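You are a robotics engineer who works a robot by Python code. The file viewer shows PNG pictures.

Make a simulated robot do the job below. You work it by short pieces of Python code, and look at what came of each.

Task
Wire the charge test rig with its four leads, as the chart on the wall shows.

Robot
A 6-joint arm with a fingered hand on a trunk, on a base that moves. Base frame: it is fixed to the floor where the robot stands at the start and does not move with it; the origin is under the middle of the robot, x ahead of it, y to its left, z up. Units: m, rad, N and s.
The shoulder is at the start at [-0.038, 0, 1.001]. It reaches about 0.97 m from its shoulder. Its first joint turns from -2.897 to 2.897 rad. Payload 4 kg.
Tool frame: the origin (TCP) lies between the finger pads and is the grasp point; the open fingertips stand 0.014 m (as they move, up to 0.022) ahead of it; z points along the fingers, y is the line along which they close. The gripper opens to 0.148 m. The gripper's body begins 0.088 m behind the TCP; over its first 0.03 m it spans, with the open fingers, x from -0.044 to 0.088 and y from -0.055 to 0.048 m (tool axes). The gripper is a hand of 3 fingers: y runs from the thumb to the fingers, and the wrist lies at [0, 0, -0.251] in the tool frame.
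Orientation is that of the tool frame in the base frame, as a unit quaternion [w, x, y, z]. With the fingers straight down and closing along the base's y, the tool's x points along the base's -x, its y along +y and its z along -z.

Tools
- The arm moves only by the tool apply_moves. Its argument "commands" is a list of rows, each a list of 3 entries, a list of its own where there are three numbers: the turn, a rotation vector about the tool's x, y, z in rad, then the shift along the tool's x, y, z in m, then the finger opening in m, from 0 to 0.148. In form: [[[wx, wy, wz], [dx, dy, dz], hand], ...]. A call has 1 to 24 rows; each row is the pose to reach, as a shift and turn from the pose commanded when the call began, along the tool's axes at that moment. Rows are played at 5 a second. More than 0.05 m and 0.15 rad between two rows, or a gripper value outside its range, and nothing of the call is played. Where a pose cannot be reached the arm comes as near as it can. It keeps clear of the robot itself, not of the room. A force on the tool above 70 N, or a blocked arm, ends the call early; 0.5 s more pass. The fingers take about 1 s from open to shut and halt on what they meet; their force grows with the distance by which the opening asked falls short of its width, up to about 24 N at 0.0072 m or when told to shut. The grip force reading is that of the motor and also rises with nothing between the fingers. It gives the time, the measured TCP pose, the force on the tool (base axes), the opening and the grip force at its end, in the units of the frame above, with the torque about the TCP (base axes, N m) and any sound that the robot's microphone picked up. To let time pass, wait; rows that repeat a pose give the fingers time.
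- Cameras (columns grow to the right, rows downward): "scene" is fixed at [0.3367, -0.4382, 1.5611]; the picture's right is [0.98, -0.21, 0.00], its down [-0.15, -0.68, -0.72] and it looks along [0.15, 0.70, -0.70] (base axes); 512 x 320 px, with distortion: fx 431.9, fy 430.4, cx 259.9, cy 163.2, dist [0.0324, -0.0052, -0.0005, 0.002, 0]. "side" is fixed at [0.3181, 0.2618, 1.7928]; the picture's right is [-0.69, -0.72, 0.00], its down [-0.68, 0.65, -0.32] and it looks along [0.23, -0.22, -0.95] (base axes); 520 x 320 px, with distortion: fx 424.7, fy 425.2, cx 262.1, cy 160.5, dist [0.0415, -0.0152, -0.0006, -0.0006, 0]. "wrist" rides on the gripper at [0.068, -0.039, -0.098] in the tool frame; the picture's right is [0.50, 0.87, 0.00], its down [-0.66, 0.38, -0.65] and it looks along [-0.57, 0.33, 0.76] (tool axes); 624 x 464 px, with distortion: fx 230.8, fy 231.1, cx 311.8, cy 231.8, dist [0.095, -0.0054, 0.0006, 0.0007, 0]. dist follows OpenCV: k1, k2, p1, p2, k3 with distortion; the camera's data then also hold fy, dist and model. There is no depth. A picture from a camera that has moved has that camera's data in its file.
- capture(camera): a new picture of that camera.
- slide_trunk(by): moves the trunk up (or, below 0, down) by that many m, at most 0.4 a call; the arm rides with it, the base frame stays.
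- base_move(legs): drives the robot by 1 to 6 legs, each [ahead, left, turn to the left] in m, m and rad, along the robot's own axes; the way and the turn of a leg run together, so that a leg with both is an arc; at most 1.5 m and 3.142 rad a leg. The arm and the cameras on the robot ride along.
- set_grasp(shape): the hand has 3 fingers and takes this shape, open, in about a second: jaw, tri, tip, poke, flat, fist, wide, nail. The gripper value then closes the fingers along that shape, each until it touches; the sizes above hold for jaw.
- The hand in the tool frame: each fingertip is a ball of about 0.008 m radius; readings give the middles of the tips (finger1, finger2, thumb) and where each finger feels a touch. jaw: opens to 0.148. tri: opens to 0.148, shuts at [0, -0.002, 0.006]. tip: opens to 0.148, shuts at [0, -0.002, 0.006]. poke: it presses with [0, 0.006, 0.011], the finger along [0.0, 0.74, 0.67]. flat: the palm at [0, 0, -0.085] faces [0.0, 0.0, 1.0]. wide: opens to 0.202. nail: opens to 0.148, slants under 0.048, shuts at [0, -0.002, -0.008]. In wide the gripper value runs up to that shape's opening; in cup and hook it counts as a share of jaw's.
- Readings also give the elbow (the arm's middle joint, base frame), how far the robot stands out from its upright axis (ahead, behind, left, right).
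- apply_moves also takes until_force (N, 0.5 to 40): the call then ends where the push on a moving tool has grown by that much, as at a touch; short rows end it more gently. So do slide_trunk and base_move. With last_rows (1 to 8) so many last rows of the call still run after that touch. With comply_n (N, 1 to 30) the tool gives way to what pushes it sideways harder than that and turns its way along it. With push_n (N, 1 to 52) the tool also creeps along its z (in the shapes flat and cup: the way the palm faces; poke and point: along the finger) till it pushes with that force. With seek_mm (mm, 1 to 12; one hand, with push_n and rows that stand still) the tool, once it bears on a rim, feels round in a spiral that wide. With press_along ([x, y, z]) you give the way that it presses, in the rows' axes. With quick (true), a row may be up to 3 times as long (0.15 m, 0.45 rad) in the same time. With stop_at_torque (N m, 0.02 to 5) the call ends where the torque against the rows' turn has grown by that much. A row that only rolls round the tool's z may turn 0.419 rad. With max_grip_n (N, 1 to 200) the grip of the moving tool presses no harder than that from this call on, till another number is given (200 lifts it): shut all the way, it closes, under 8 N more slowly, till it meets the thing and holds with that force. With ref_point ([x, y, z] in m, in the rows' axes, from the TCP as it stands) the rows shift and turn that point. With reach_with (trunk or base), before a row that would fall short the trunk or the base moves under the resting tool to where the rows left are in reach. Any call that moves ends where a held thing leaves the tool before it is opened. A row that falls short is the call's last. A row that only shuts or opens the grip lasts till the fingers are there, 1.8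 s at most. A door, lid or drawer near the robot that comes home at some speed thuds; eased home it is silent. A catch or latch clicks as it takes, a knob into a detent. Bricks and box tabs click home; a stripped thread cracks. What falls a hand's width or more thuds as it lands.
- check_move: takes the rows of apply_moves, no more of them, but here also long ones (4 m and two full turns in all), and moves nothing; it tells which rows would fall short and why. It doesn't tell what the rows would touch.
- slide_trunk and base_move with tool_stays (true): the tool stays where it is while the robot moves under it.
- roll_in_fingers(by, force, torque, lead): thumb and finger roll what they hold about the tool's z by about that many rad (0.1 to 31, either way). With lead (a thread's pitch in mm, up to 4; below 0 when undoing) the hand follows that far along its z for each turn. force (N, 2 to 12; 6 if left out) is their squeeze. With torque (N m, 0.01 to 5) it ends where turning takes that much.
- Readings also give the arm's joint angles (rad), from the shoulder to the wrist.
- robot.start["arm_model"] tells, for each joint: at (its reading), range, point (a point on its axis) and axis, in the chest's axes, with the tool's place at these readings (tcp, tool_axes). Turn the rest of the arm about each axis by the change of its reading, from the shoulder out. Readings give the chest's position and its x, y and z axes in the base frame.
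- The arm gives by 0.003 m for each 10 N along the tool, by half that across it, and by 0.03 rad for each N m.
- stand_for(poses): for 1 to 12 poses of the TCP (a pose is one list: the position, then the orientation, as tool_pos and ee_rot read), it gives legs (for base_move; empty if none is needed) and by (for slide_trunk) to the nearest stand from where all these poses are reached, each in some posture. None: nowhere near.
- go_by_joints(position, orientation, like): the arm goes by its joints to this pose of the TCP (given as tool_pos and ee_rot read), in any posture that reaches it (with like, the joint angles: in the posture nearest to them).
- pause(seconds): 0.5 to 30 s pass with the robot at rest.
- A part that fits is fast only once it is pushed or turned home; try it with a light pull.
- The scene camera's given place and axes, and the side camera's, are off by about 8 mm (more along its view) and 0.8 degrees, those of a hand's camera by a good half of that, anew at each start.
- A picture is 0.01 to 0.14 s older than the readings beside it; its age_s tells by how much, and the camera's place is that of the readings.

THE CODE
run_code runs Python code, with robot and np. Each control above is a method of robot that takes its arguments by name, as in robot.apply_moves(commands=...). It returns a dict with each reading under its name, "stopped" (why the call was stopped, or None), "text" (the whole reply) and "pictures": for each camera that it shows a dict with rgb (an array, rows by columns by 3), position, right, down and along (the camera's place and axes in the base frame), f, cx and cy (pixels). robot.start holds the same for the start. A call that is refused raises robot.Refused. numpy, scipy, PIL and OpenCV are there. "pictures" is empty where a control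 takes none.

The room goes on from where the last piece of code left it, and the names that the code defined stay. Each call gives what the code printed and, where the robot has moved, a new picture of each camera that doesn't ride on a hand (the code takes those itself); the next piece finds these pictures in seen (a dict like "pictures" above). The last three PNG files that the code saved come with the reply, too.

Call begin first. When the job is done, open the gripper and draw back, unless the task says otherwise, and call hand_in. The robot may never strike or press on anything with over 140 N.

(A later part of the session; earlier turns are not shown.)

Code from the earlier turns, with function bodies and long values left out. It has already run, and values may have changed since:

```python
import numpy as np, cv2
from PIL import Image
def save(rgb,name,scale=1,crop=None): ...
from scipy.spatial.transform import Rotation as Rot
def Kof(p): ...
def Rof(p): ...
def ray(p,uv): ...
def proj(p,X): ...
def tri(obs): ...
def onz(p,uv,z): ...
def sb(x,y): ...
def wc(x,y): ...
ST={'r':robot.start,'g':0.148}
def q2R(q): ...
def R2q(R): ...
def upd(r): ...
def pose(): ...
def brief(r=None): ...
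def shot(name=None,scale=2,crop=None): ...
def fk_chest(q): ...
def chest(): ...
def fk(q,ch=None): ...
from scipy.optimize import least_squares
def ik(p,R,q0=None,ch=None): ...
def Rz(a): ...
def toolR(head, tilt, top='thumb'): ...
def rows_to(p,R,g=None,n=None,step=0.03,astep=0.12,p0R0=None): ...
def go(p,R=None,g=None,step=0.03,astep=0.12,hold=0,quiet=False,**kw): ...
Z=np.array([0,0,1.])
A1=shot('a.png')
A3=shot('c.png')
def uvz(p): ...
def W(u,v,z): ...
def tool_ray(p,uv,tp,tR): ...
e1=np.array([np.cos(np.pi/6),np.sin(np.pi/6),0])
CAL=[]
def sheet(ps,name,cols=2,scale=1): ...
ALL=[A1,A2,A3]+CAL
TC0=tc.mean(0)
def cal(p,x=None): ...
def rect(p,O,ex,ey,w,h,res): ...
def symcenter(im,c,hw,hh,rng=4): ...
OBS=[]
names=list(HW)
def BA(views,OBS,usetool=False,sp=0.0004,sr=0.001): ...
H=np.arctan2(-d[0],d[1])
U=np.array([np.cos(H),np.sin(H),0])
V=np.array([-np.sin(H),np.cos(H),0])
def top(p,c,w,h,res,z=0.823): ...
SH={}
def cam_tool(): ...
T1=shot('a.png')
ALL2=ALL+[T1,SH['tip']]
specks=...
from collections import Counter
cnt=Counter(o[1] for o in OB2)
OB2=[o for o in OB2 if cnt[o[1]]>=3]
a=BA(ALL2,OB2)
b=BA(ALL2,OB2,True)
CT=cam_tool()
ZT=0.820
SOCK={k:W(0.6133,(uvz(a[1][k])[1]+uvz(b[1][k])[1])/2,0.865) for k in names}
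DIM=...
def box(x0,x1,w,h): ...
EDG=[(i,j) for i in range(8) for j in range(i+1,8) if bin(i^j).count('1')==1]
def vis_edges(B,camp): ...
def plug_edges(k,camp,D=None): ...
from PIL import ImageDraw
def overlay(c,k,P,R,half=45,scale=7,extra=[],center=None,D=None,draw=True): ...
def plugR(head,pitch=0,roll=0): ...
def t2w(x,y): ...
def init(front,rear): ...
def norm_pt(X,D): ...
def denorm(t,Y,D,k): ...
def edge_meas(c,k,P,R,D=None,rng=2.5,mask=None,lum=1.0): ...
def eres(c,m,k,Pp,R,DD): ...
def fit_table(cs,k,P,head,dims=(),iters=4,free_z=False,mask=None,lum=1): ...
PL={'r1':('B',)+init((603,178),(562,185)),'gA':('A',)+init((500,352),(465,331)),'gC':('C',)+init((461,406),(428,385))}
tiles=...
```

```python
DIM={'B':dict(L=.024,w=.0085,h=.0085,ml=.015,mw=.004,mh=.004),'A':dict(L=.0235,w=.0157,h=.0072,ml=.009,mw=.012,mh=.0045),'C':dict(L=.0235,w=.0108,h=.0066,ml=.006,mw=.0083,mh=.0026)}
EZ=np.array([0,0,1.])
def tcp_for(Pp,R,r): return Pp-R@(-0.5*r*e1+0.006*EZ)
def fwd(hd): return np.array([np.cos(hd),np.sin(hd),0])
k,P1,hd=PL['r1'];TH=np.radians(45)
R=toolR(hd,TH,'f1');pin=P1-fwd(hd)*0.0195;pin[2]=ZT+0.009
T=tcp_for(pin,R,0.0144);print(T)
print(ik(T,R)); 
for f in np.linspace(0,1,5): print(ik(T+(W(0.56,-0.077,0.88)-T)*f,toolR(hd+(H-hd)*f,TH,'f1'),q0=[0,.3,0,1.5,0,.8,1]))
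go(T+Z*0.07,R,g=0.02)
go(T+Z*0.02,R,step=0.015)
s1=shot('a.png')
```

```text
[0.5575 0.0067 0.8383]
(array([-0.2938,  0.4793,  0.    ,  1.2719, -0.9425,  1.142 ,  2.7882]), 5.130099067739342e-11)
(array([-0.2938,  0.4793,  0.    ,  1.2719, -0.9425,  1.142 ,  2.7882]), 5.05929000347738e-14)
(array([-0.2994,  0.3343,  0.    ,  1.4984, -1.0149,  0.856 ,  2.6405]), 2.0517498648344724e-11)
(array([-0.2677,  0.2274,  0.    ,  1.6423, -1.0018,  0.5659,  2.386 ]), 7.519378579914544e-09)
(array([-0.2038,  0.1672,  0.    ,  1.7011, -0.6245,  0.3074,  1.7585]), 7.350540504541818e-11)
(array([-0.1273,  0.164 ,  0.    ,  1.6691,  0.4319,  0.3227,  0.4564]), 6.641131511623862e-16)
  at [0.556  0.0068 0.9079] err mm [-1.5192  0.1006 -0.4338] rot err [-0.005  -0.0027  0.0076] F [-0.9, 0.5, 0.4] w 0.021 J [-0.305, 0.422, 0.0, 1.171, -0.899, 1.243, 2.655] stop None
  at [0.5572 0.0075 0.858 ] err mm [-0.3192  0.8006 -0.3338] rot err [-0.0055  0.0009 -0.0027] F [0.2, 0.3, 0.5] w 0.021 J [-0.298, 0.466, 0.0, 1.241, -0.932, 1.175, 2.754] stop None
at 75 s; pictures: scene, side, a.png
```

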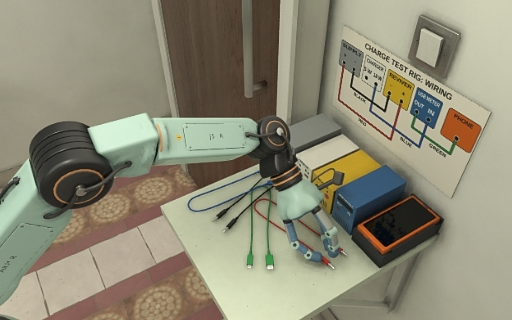

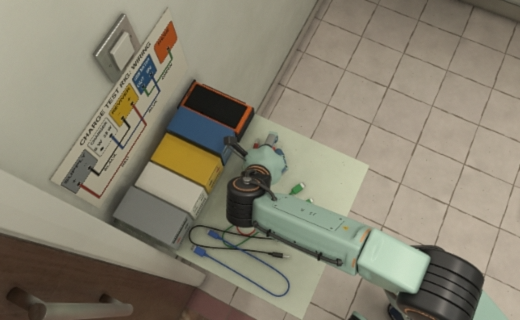

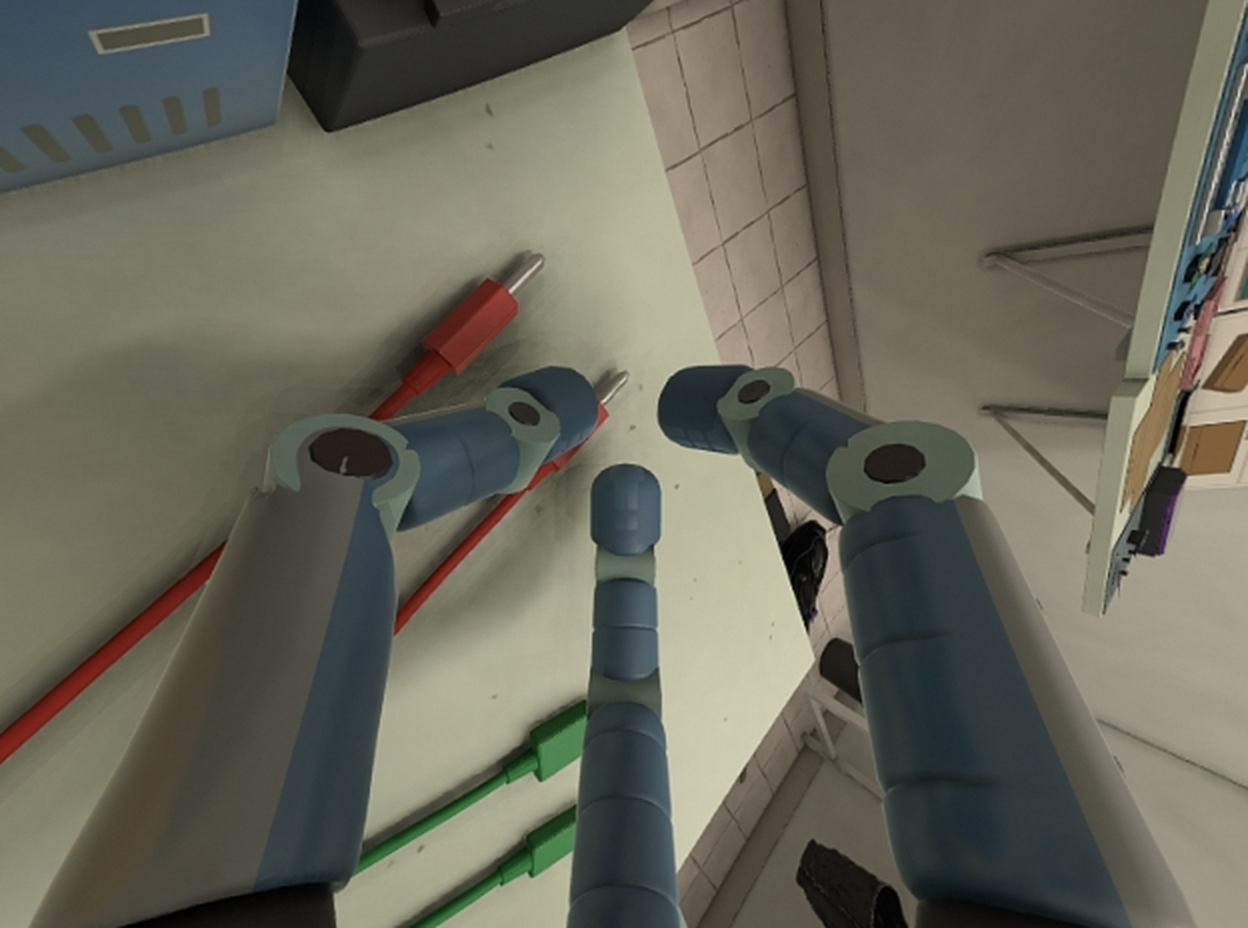

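```python
def tipsW(r=None):
    r=r or ST['r'];p,R=pose();return np.array(r['fingertips'])@R.T+p
go(T+Z*0.008,R,g=0.016,step=0.01)
r=go(T-Z*0.004,R,step=0.001,until_force=2.0)
print(uvz(tipsW()));print(r['fingertips'])
s2=shot('a.png');c=cal(s2)
save(overlay(c,'B',P1,plugR(hd),70,7),'b.png')
tp=tipsW();Rp=plugR(hd);print('tips in plug frame',(tp-P1)@Rp)
```

```text
at [0.558  0.0062 0.8479] err mm [ 0.4808 -0.4994  1.5662] rot err [ 0.0039 -0.0009  0.0004] F [-0.4, 0.5, 1.4] w 0.0167 J [-0.293, 0.469, 0.0, 1.26, -0.934, 1.152, 2.773] stop None
  ! ['touch: [-, -, [-0.005, -0.0177, 0.015]]', "stopped in row 10: the force on the tool changed by as much as was asked; the commanded pose now lies on the row's line, as far along as the tool got"]
  at [0.5577 0.0066 0.8394] err mm [ 0.1808 -0.0994  5.0662] rot err [ 0.0039 -0.0009  0.0004] F [-0.1, -0.6, -0.4] w 0.0161 J [-0.293, 0.476, 0.0, 1.271, -0.941, 1.14, 2.787] stop stopped in row 10: the force on the tool changed by as much as was asked; the commanded pose now lies on the row's line, as far along as the tool got
[[ 0.5303 -0.1971  0.8482]
 [ 0.514  -0.1824  0.831 ]
 [ 0.5395 -0.1785  0.8306]]
[[0.0151, 0.0084, 0.0047], [-0.0128, 0.0079, 0.0047], [0.0002, -0.0144, 0.0055]]
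tips in plug frame [[-0.0029  0.0004  0.0247]
 [-0.0202 -0.0131  0.0075]
 [-0.0196  0.0127  0.007 ]]
at 78 s; pictures: scene, side, a.png, b.png
```

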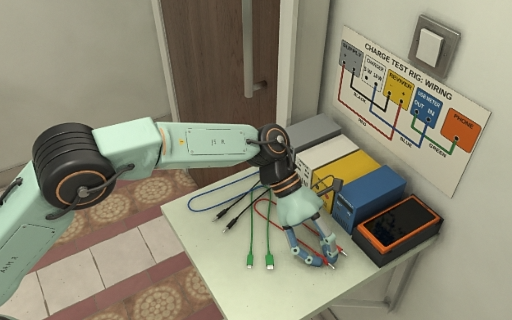

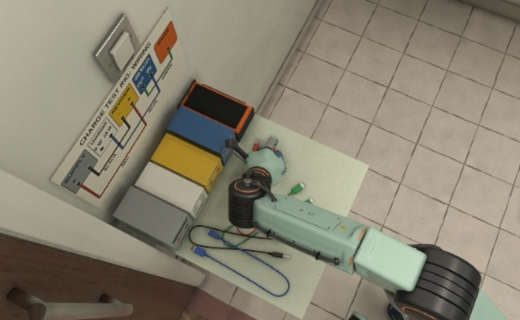

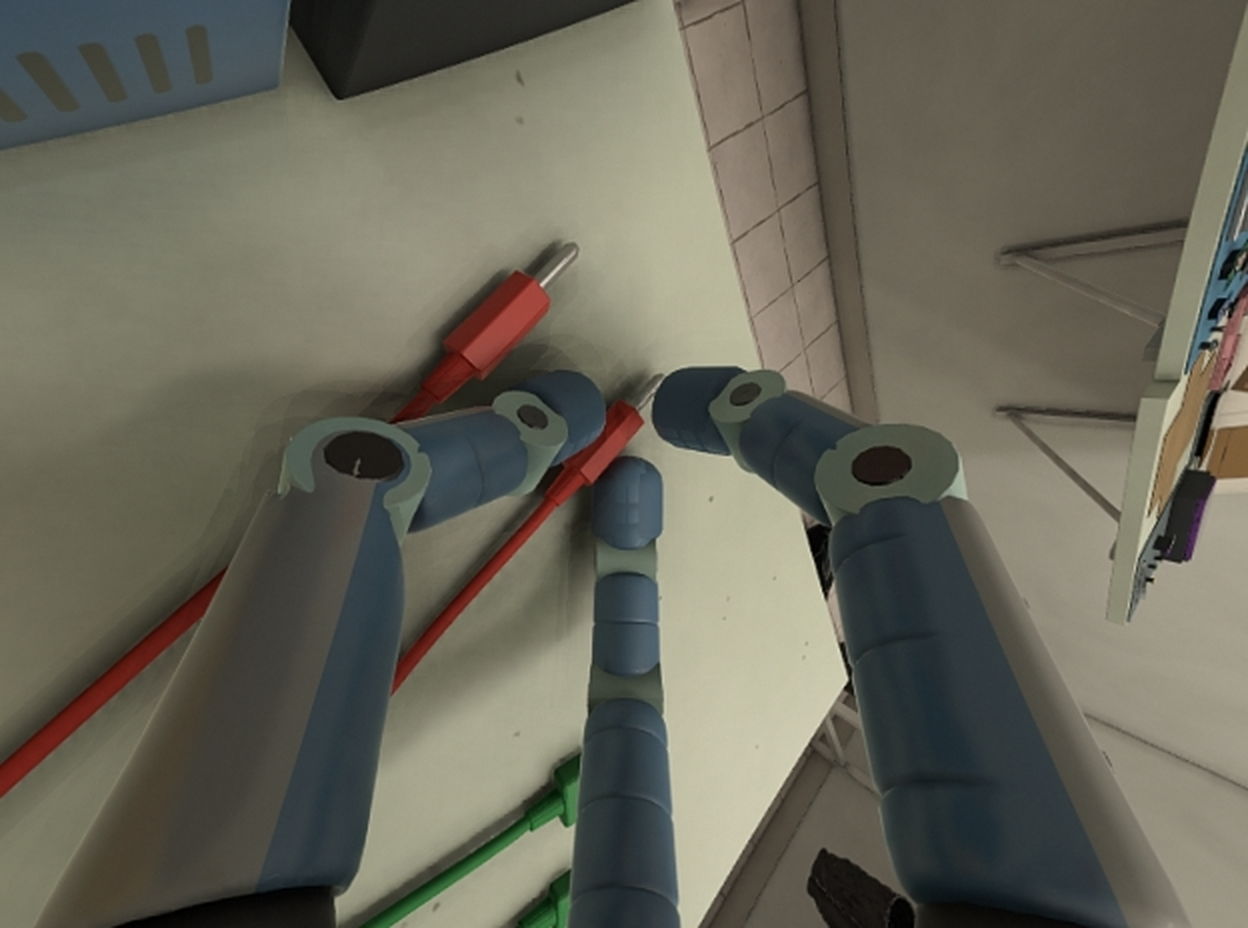

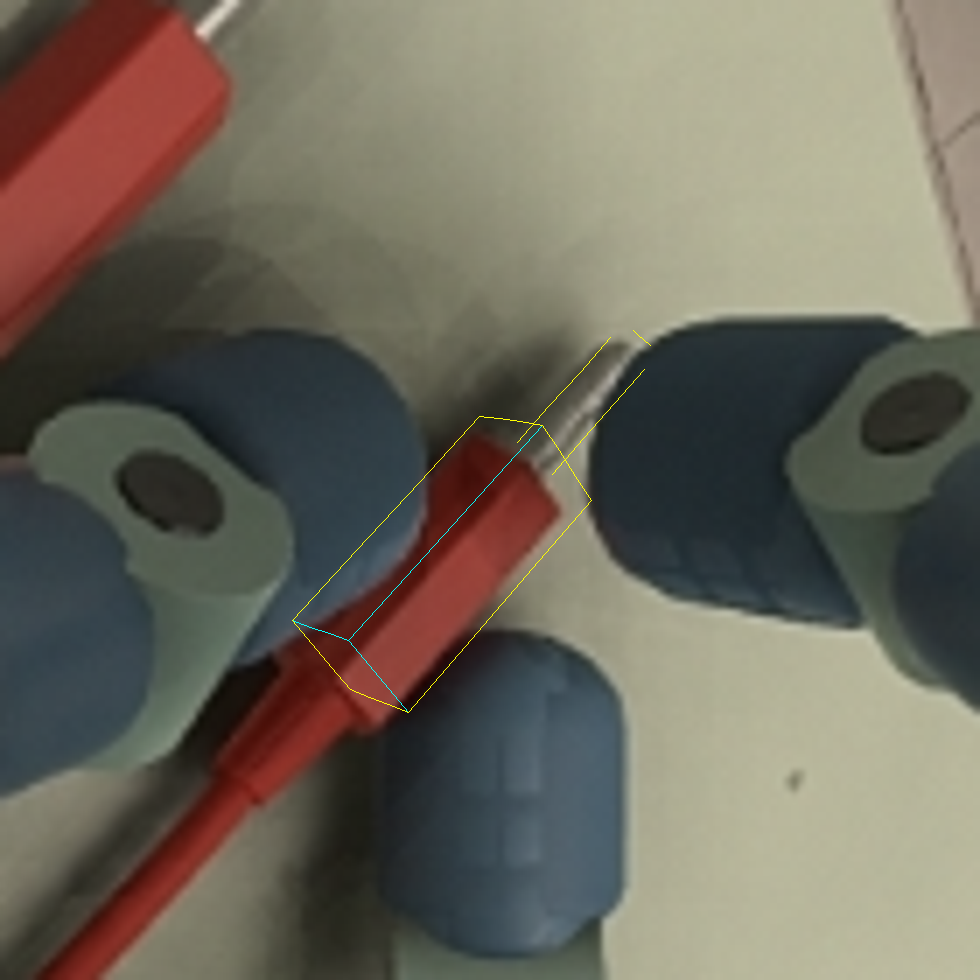

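```python
def rel(dw,g=None,n=1,hold=0,**kw):
    # shift by dw (base axes) from the commanded pose
    if g is not None: ST['g']=g
    d=pose()[1].T@np.array(dw,float)
    rows=[[[0,0,0],list(map(float,d*k/n)),float(ST['g'])] for k in range(1,n+1)];rows+=[rows[-1]]*hold
    r=upd(robot.apply_moves(commands=rows,**kw));say(r);return r
KEYS=('t','tool_pos','ee_rot','wrist_force','moment','gripper_width','finger_force','shape','fingertips','joint angles','elbow','trunk travel left (down, up)','robot x, y, heading','stands out','chest position','chest axes',"joints allow a turn about the tool's z of",'mean force')
def say(r):
    extra=[l for l in r['text'].split('\n') if l.split(':')[0] not in KEYS]
    F=np.array(r.get('mean force',r['wrist_force']))
    print('  uvz',uvz(r['tool_pos']),'F(uvz)',uvz(F).round(1),'mean' if 'mean force' in r else '','w',r['gripper_width'],'ff',r['finger_force'],extra)
rel(-fwd(hd)*0.002+Z*0.0003)
r=rel([0,0,0],g=0.0,hold=2,max_grip_n=8)
print(r['fingertips'],(tipsW()-P1)@Rp)
s3=shot();save(overlay(cal(s3),'B',P1-fwd(hd)*0.002,plugR(hd),70,7),'b.png')
```

```text
uvz [ 0.5261 -0.1806  0.8395] F(uvz) [-0.4 -0.1  0.1]  w 0.0162 ff 0.1 ['touch: [-, -, [-0.0049, -0.0178, 0.0154]]']
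  uvz [ 0.5263 -0.1805  0.8392] F(uvz) [-0.1  0.   0.2] mean w 0.0036 ff 3.2 ['touch: [-, [-0.0054, 0.0022, 0.0082], [-0.0023, -0.0035, 0.0068]]']
[[0.0036, 0.003, 0.0038], [-0.0077, 0.0063, 0.0058], [-0.0001, -0.0088, 0.0067]] [[-0.014  -0.0015  0.0162]
 [-0.0184 -0.0099  0.009 ]
 [-0.0184  0.0069  0.0078]]
at 80 s; pictures: scene, side, b.png
```

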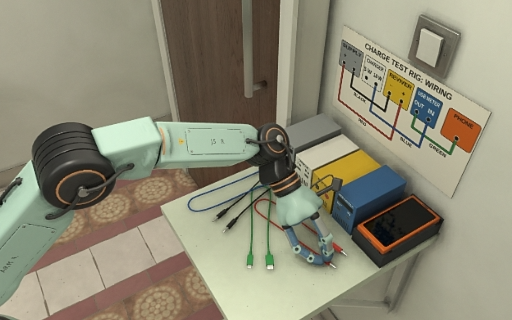

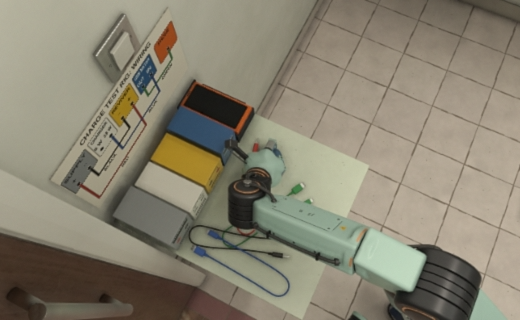

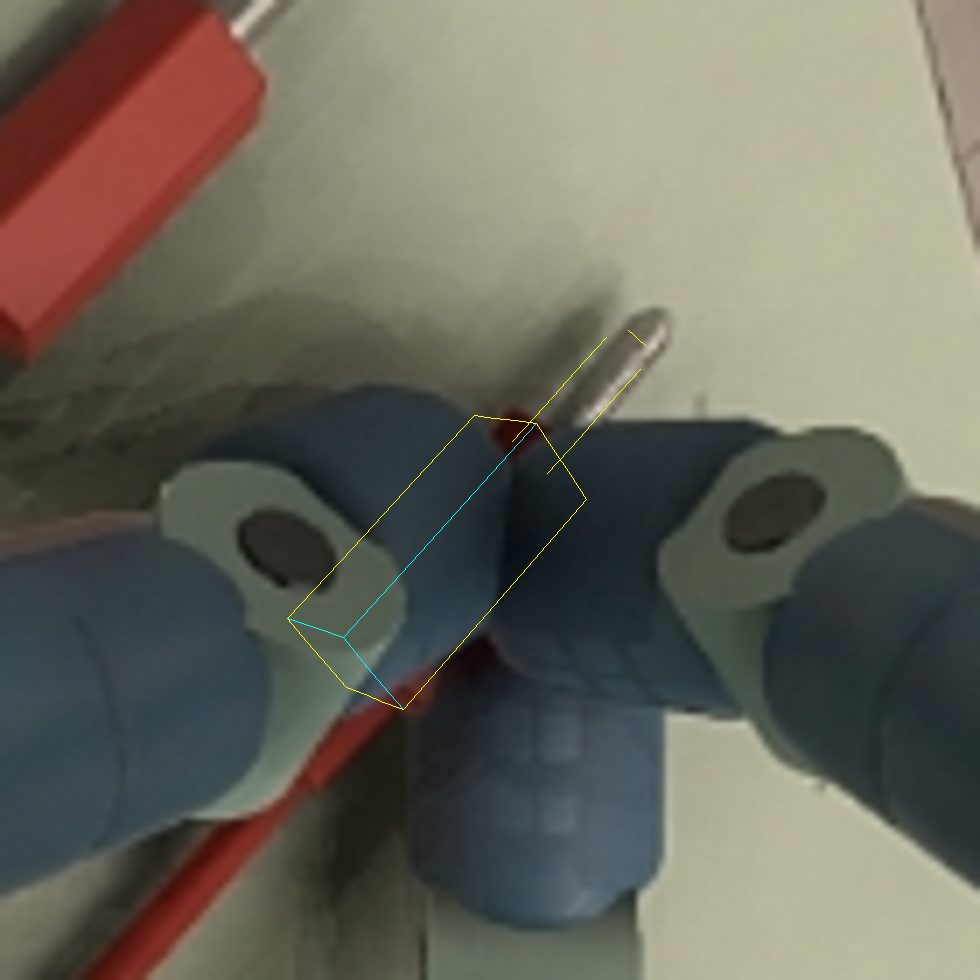

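```python
r=rel(Z*0.02,n=5,hold=2)
print(r['fingertips'])
s4=shot('a.png');save(s4['rgb'],'b.png',7,(250,140,390,280))
save(robot.capture(camera='scene')['pictures']['scene']['rgb'],'c.png',8,(280,200,370,290))
```

```text
uvz [ 0.5271 -0.1816  0.8592] F(uvz) [-0.2 -0.1 -0. ] mean w 0.0035 ff 3.8 ['touch: [-, [-0.0054, 0.0022, 0.0083], [-0.0019, -0.0054, 0.0072]]']
[[0.0048, 0.0032, 0.0039], [-0.0077, 0.0063, 0.0058], [-0.0004, -0.0106, 0.0062]]
at 82 s; pictures: scene, side, a.png, b.png, c.png
```

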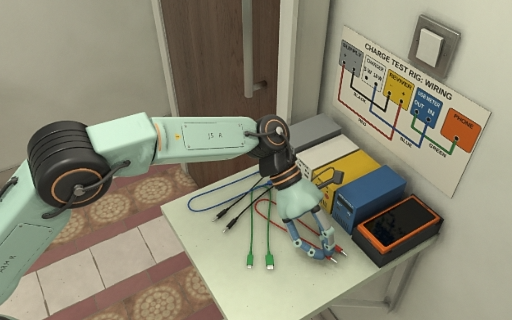

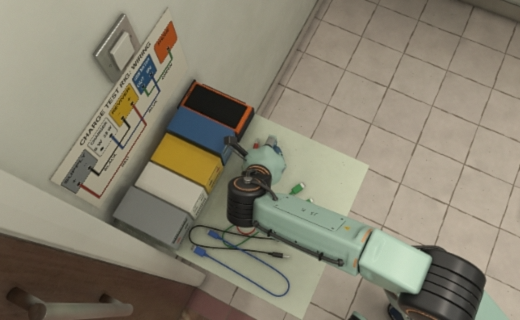

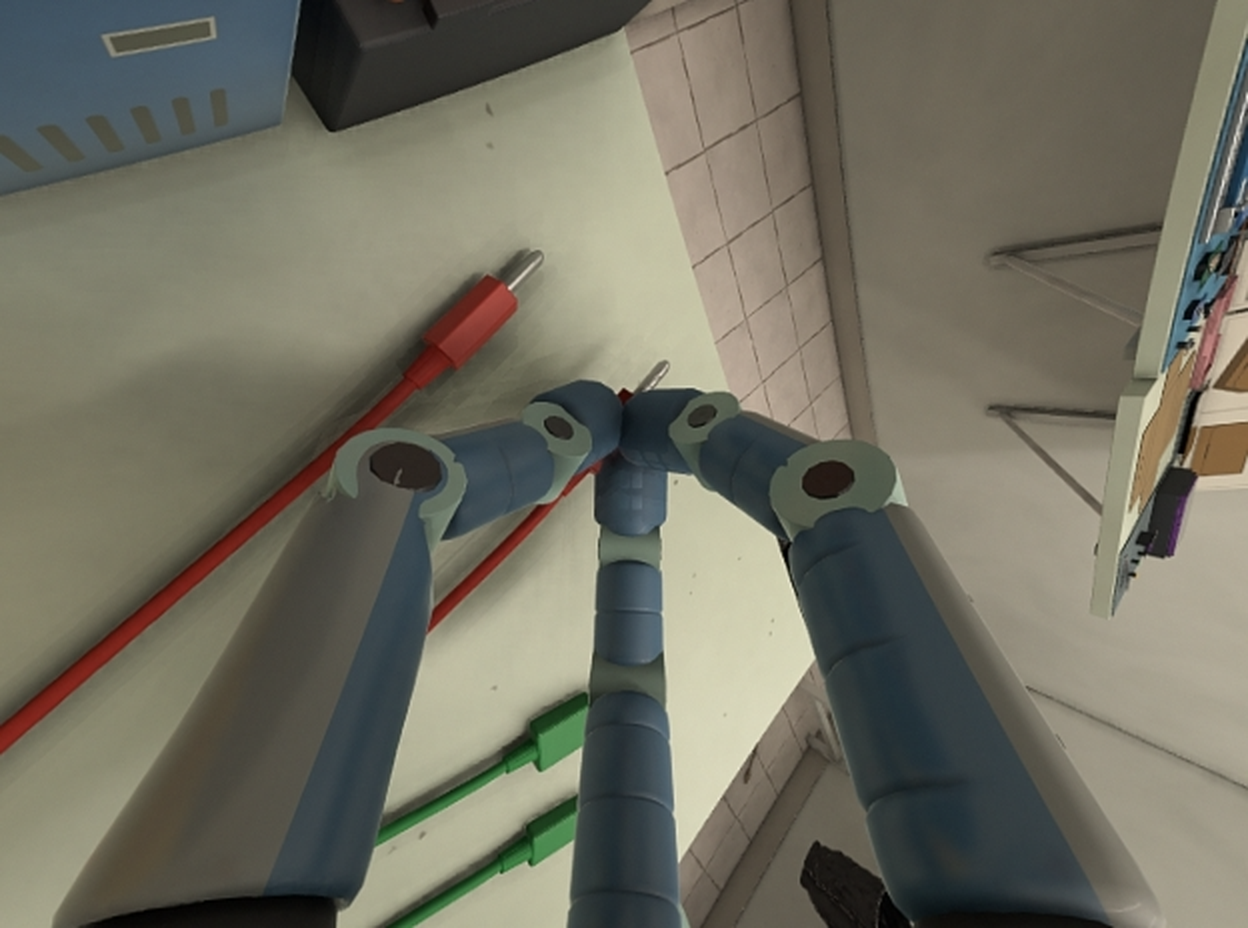

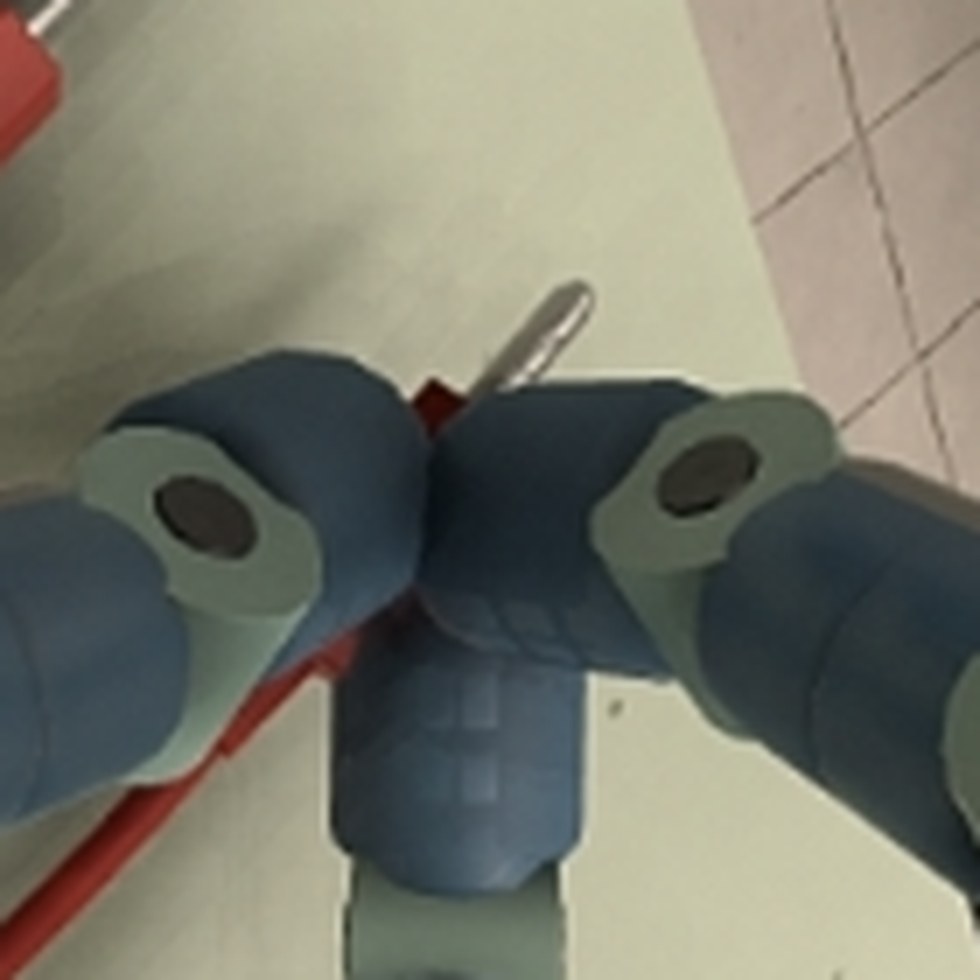

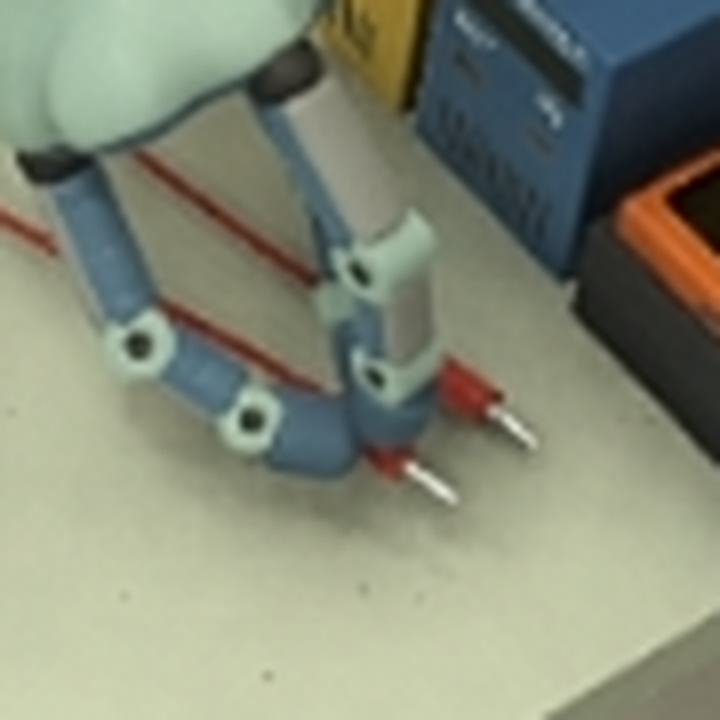

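```python
tiles=[s4['rgb'][160:260,270:370]]
for f in [14,24]:
    r=rel([0,0,0],hold=4,max_grip_n=f);print(r['fingertips'])
    tiles.append(shot()['rgb'][160:260,270:370])
r=upd(robot.pause(seconds=3));say(r);tiles.append(shot()['rgb'][160:260,270:370])
sheet(tiles,'a.png',cols=2,scale=6)
```

```text
uvz [ 0.5272 -0.1816  0.859 ] F(uvz) [-0.1  0.1 -0.5] mean w 0.0027 ff 6.2 ['touch: [-, [-0.0056, 0.0019, 0.0089], [-0.0017, -0.0056, 0.0077]]']
[[0.0045, 0.0035, 0.0039], [-0.0091, 0.0063, 0.0059], [-0.0003, -0.0085, 0.0059]]
  uvz [ 0.5271 -0.1816  0.859 ] F(uvz) [ 0.  -0.2  0.1] mean w 0.0013 ff 11.3 ['touch: [-, -, [-0.001, -0.0034, 0.0071]]']
[[0.0036, 0.0027, 0.0043], [-0.0074, 0.0061, 0.0058], [-0.0003, -0.0078, 0.0059]]
  uvz [ 0.5271 -0.1816  0.859 ] F(uvz) [-0.1 -0.  -0.1] mean w 0.0013 ff 11.1 ['touch: [-, -, [-0.0011, -0.0039, 0.007]]']
at 87 s; pictures: scene, side, a.png
```

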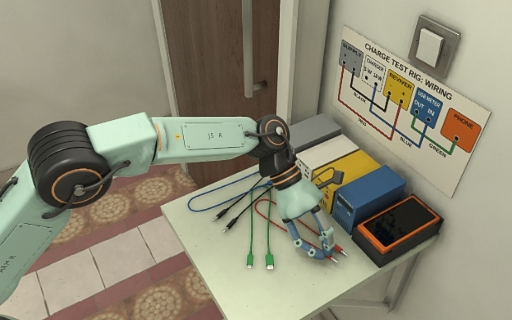

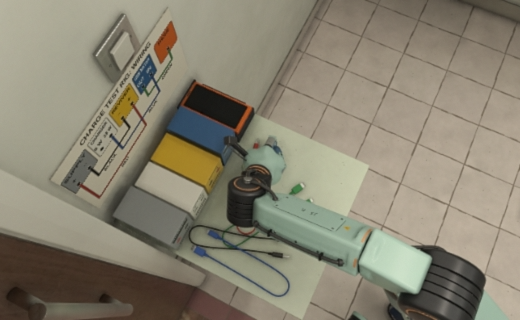

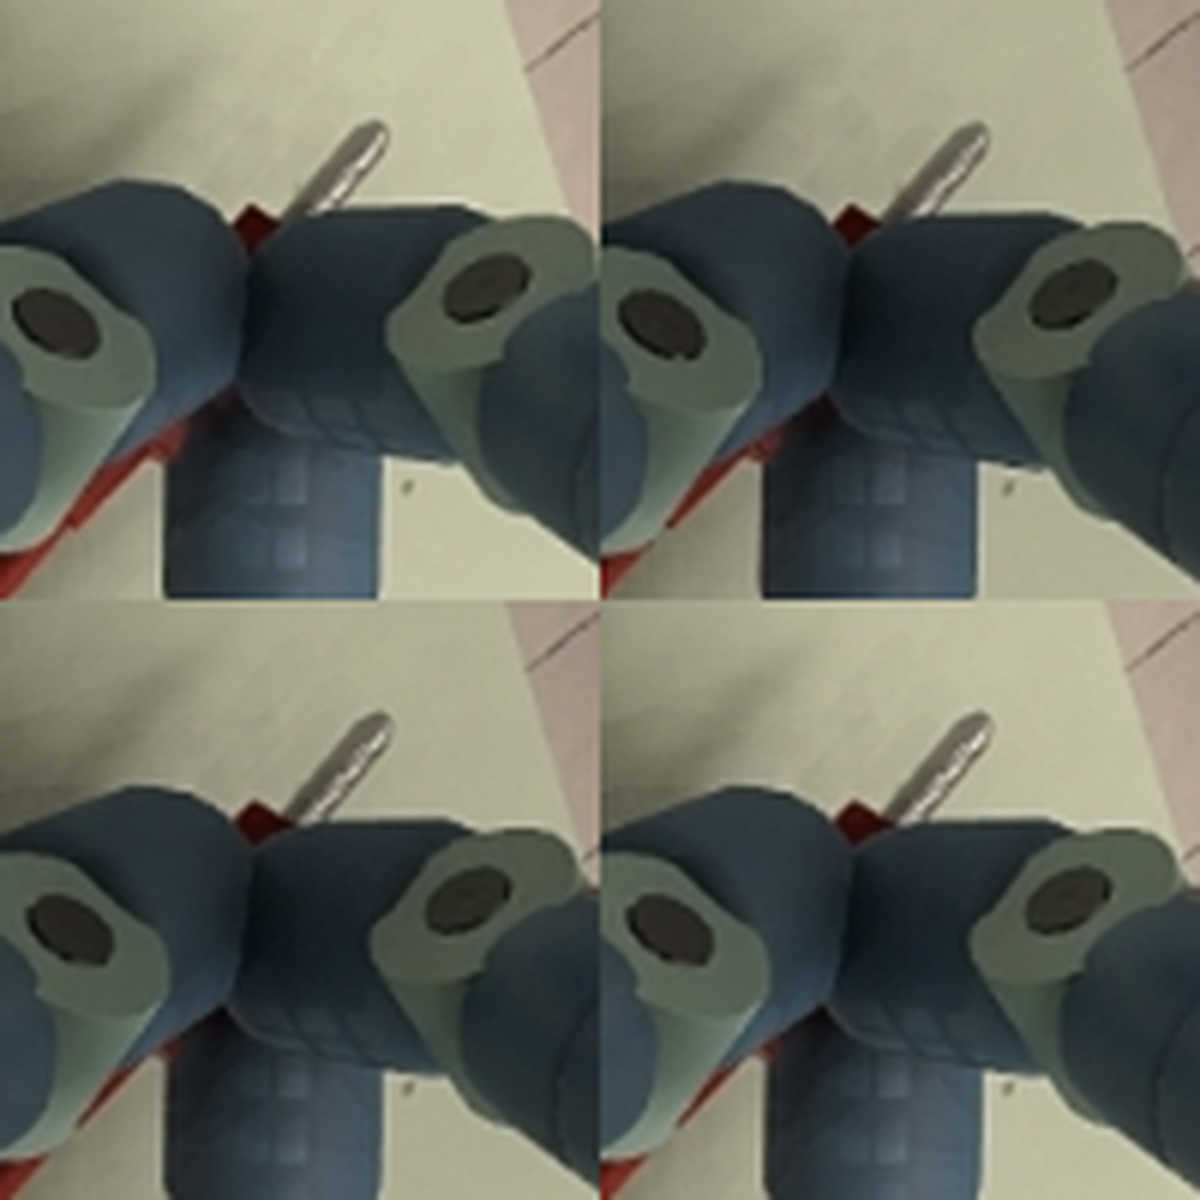

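```python
tipW=P1+fwd(hd)*0.016+Z*0.002
c3=cal(s3);tipT=c3['tR'].T@(tipW-s3['tp']);print('tip in tool',tipT, 'img',proj(CT,tipT))
RI=toolR(H,TH,'f1')
def at_tip(X,R,tipT): return X-R@tipT
p,R=pose()
go(p+Z*0.03,step=0.015)
go(at_tip(SOCK['R+']-U*0.05+Z*0.01,RI,tipT),RI,step=0.015,astep=0.09)
go(at_tip(SOCK['R+']-U*0.015,RI,tipT),RI,step=0.01,hold=1)
say(ST['r'])
def ext():
    return [robot.capture(camera=n)['pictures'][n] for n in ('scene','side')]
def crop_at(c,X,half,scale):
    q=proj(c,X)[0];x0,y0=int(q[0])-half,int(q[1])-half;print('crop origin',x0,y0,'scale',scale)
    return np.array(Image.fromarray(c['rgb']).crop((x0,y0,x0+2*half,y0+2*half)).resize((2*half*scale,)*2,Image.BICUBIC))
s5=shot('a.png');E5=ext()
sheet([crop_at(E5[0],SOCK['R+']-U*0.02,30,10),crop_at(E5[1],SOCK['R+']-U*0.02,30,10)],'b.png')
```

```text
tip in tool [0.014  0.0074 0.0351] img [[336.4045 177.696 ]]
  ! ['touch: [-, -, [-0.0008, -0.0033, 0.0074]]']
  at [0.5573 0.0082 0.89  ] err mm [-0.2  1.4  1. ] rot err [0.0023 0.0013 0.    ] F [-0.3, 0.4, 0.6] w 0.0013 J [-0.302, 0.438, 0.0, 1.192, -0.902, 1.218, 2.691] stop None
  at [0.5228 0.1041 0.8883] err mm [ 0.1004 -0.385  -0.294 ] rot err [ 0.0007  0.001  -0.0008] F [-0.3, -0.1, -0.8] w 0.0009 J [-0.108, 0.079, 0.0, 1.772, 0.496, 0.316, 0.384] stop None
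  at [0.5553 0.1165 0.8777] err mm [-0.3502  0.2143 -0.894 ] rot err [-0.0016  0.0044  0.0008] F [0.4, -0.4, -0.1] w 0.0009 J [-0.129, 0.171, 0.0, 1.66, 0.422, 0.328, 0.466] stop None
  uvz [ 0.5621 -0.0775  0.8777] F(uvz) [ 0.2 -0.5 -0.1]  w 0.0009 ff 10.6 []
crop origin 288 170 scale 10
crop origin 193 143 scale 10
at 93 s; pictures: scene, side, a.png, b.png
```

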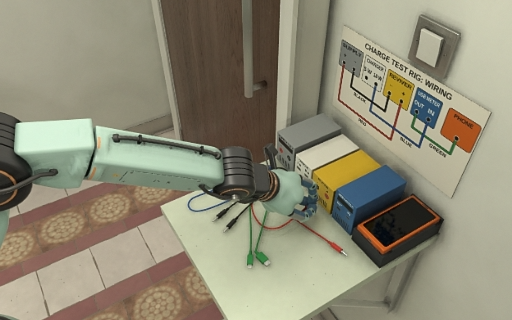

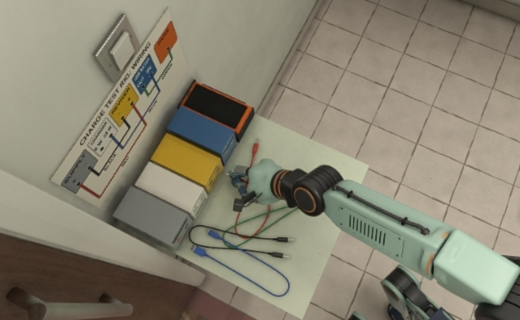

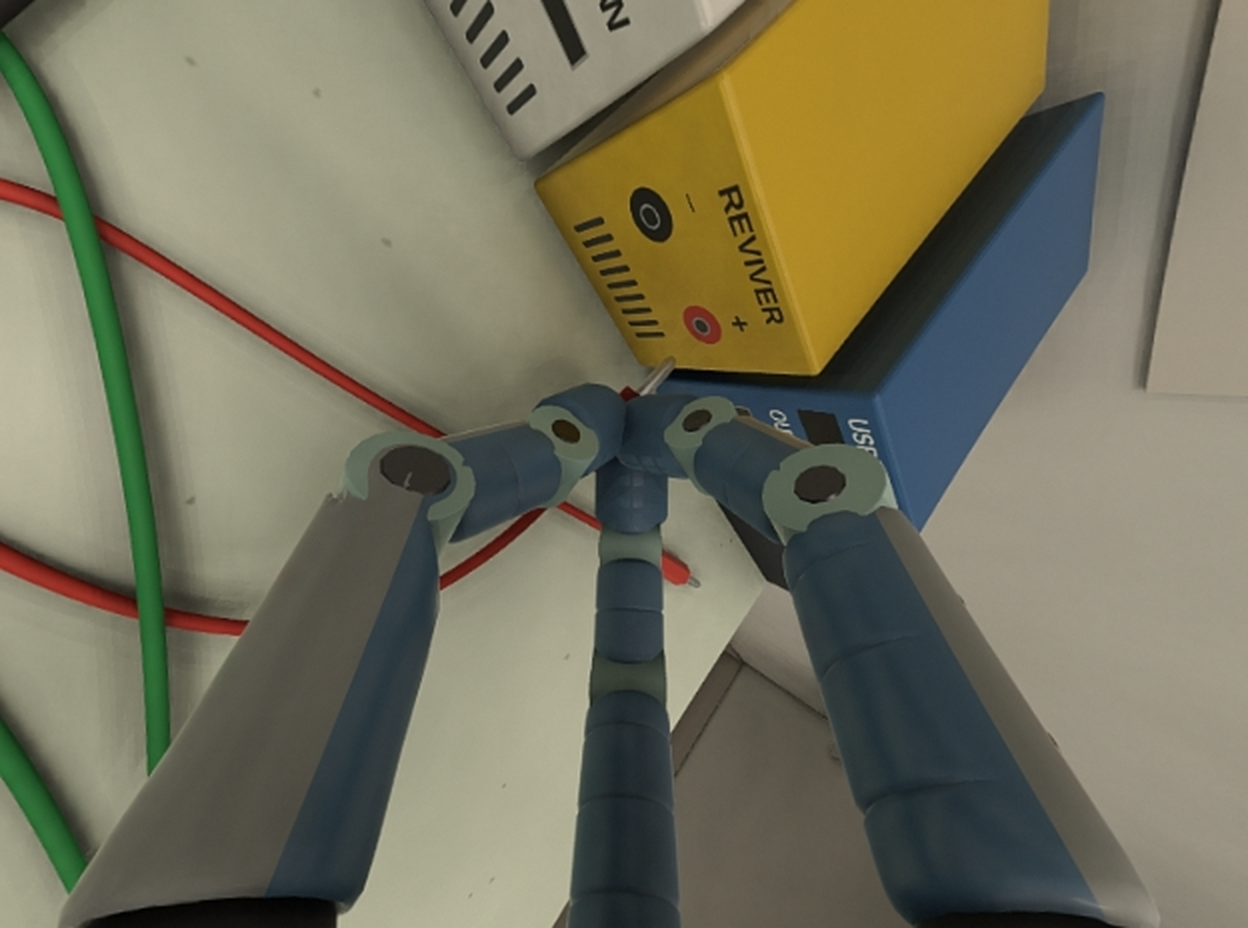

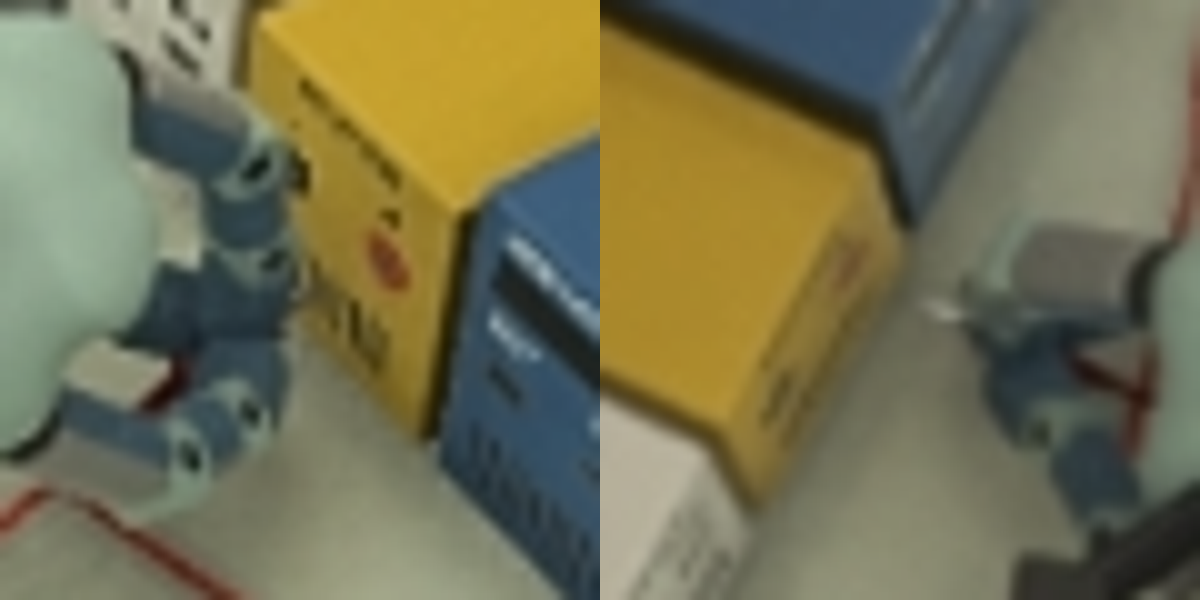

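```python
def ring(X,r,n=24): 
    a_=np.linspace(0,2*np.pi,n+1);return X+r*(np.cos(a_)[:,None]*V+np.sin(a_)[:,None]*Z)
def rectl(X,w,h): return X+np.array([[-1,-1],[1,-1],[1,1],[-1,1],[-1,-1]])@np.array([V*w/2,Z*h/2])
def sock_outline(k): return ring(SOCK[k],0.007) if k[0] in 'SR' else rectl(SOCK[k],0.0135,0.006) if k in('5W','18W','OUT') else rectl(SOCK[k],0.0098,0.004)
def toolpose(s):
    c=cal(s);Rt=c['tR'];pt=0.5*(s['tp']+np.array(s['position'])-Rt@TC0);c['position']=pt+Rt@CT['position'];return c,pt,Rt
def show(s,k,tipT,RpT,sk,half=45,scale=10,draw=True):
    c,pt,Rt=toolpose(s);Rp=Rt@RpT;tipw=pt+Rt@tipT
    print('tip uvz rel socket (mm)',(uvz(tipw)-uvz(SOCK[sk]))*1000,'axis',uvz(Rp[:,0]),'left',uvz(Rp[:,1]))
    return overlay(c,k,tipw-Rp[:,0]*DIM[k]['ml'],Rp,half,scale,extra=[sock_outline(sk),SOCK[sk]],center=tipw,draw=draw)
RpT=toolR(0,TH,'f1').T
save(show(s5,'B',tipT,RpT,'R+'),'a.png');print(overlay.o)
```

```text
tip uvz rel socket (mm) [-15.1034  -0.1959   0.1105] axis [ 1.     -0.0001 -0.0026] left [0.0001 1.     0.0013]
(291, 132, 10)
at 93 s; pictures: a.png
```

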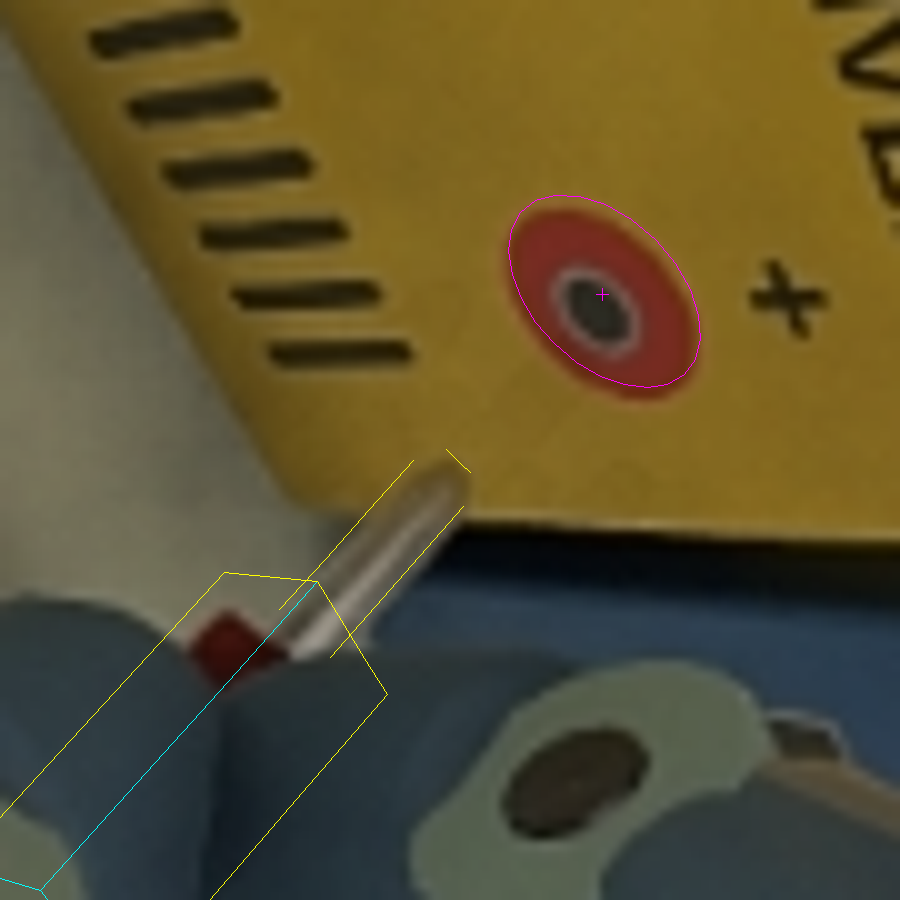

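```python
r=rel(U*0.010-Z*0.0003,n=4,until_force=2.0)
s6=shot();t1=show(s6,'B',tipT,RpT,'R+',35,10)
r=rel(U*0.010,n=12,until_force=2.0)
s7=shot();t2=show(s7,'B',tipT,RpT,'R+',35,10)
sheet([t1,t2],'a.png')
```

```text
uvz [ 0.5721 -0.0783  0.8782] F(uvz) [0.  0.3 0.3]  w 0.0009 ff 11.0 []
tip uvz rel socket (mm) [-5.0729 -1.103   0.2337] axis [ 1.     -0.0013 -0.0026] left [0.0013 1.     0.0005]
  uvz [ 0.5793 -0.0771  0.8777] F(uvz) [-1.3 -0.5 -0.4]  w 0.0009 ff 12.8 ["stopped in row 12: the force on the tool changed by as much as was asked; the commanded pose now lies on the row's line, as far along as the tool got"]
tip uvz rel socket (mm) [ 2.7392 -0.5233 -0.7069] axis [ 1.     -0.0013 -0.0042] left [0.0013 1.     0.0007]
at 97 s; pictures: scene, side, a.png
```

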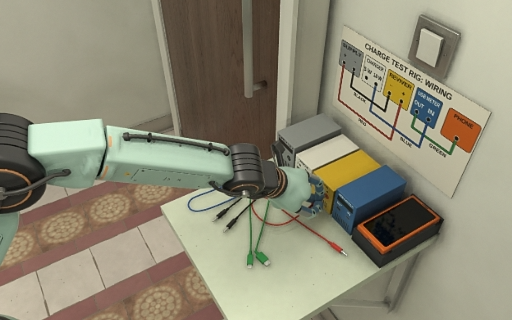

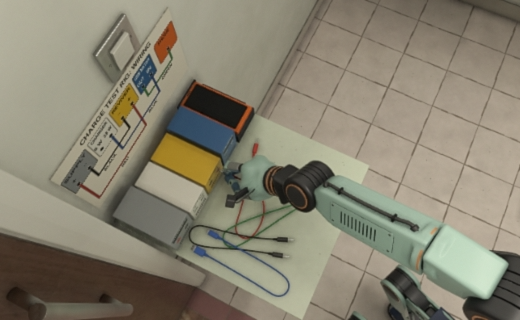

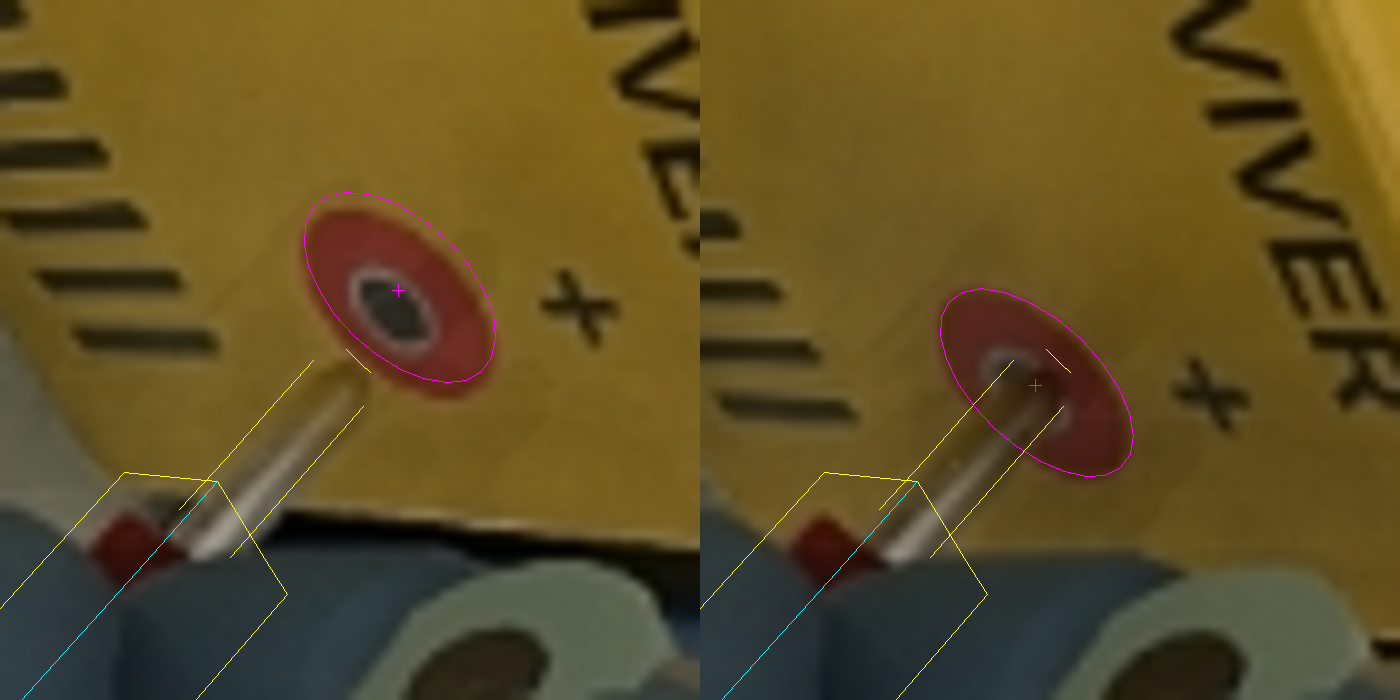

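```python
def zoom(s,cx,cy,half,scale,gain=1.6):
    im=Image.fromarray(np.clip(s['rgb'].astype('f4')*gain,0,255).astype('u1')).crop((cx-half,cy-half,cx+half,cy+half)).resize((2*half*scale,)*2,Image.BICUBIC);return np.array(im)
sheet([zoom(s,333,182,18,18) for s in (s6,s7)],'a.png')
c,pt,Rt=toolpose(s7);q=proj(c,SOCK['R+'])[0]
print(q,[ (proj(c,SOCK['R+']+d*0.001)[0]-q) for d in (U,V,Z)])
```

```text
[334.0782 180.1113] [array([ 1.0112, -1.133 ]), array([-0.7543, -1.346 ]), array([1.16  , 0.0486])]
at 97 s; pictures: a.png
```

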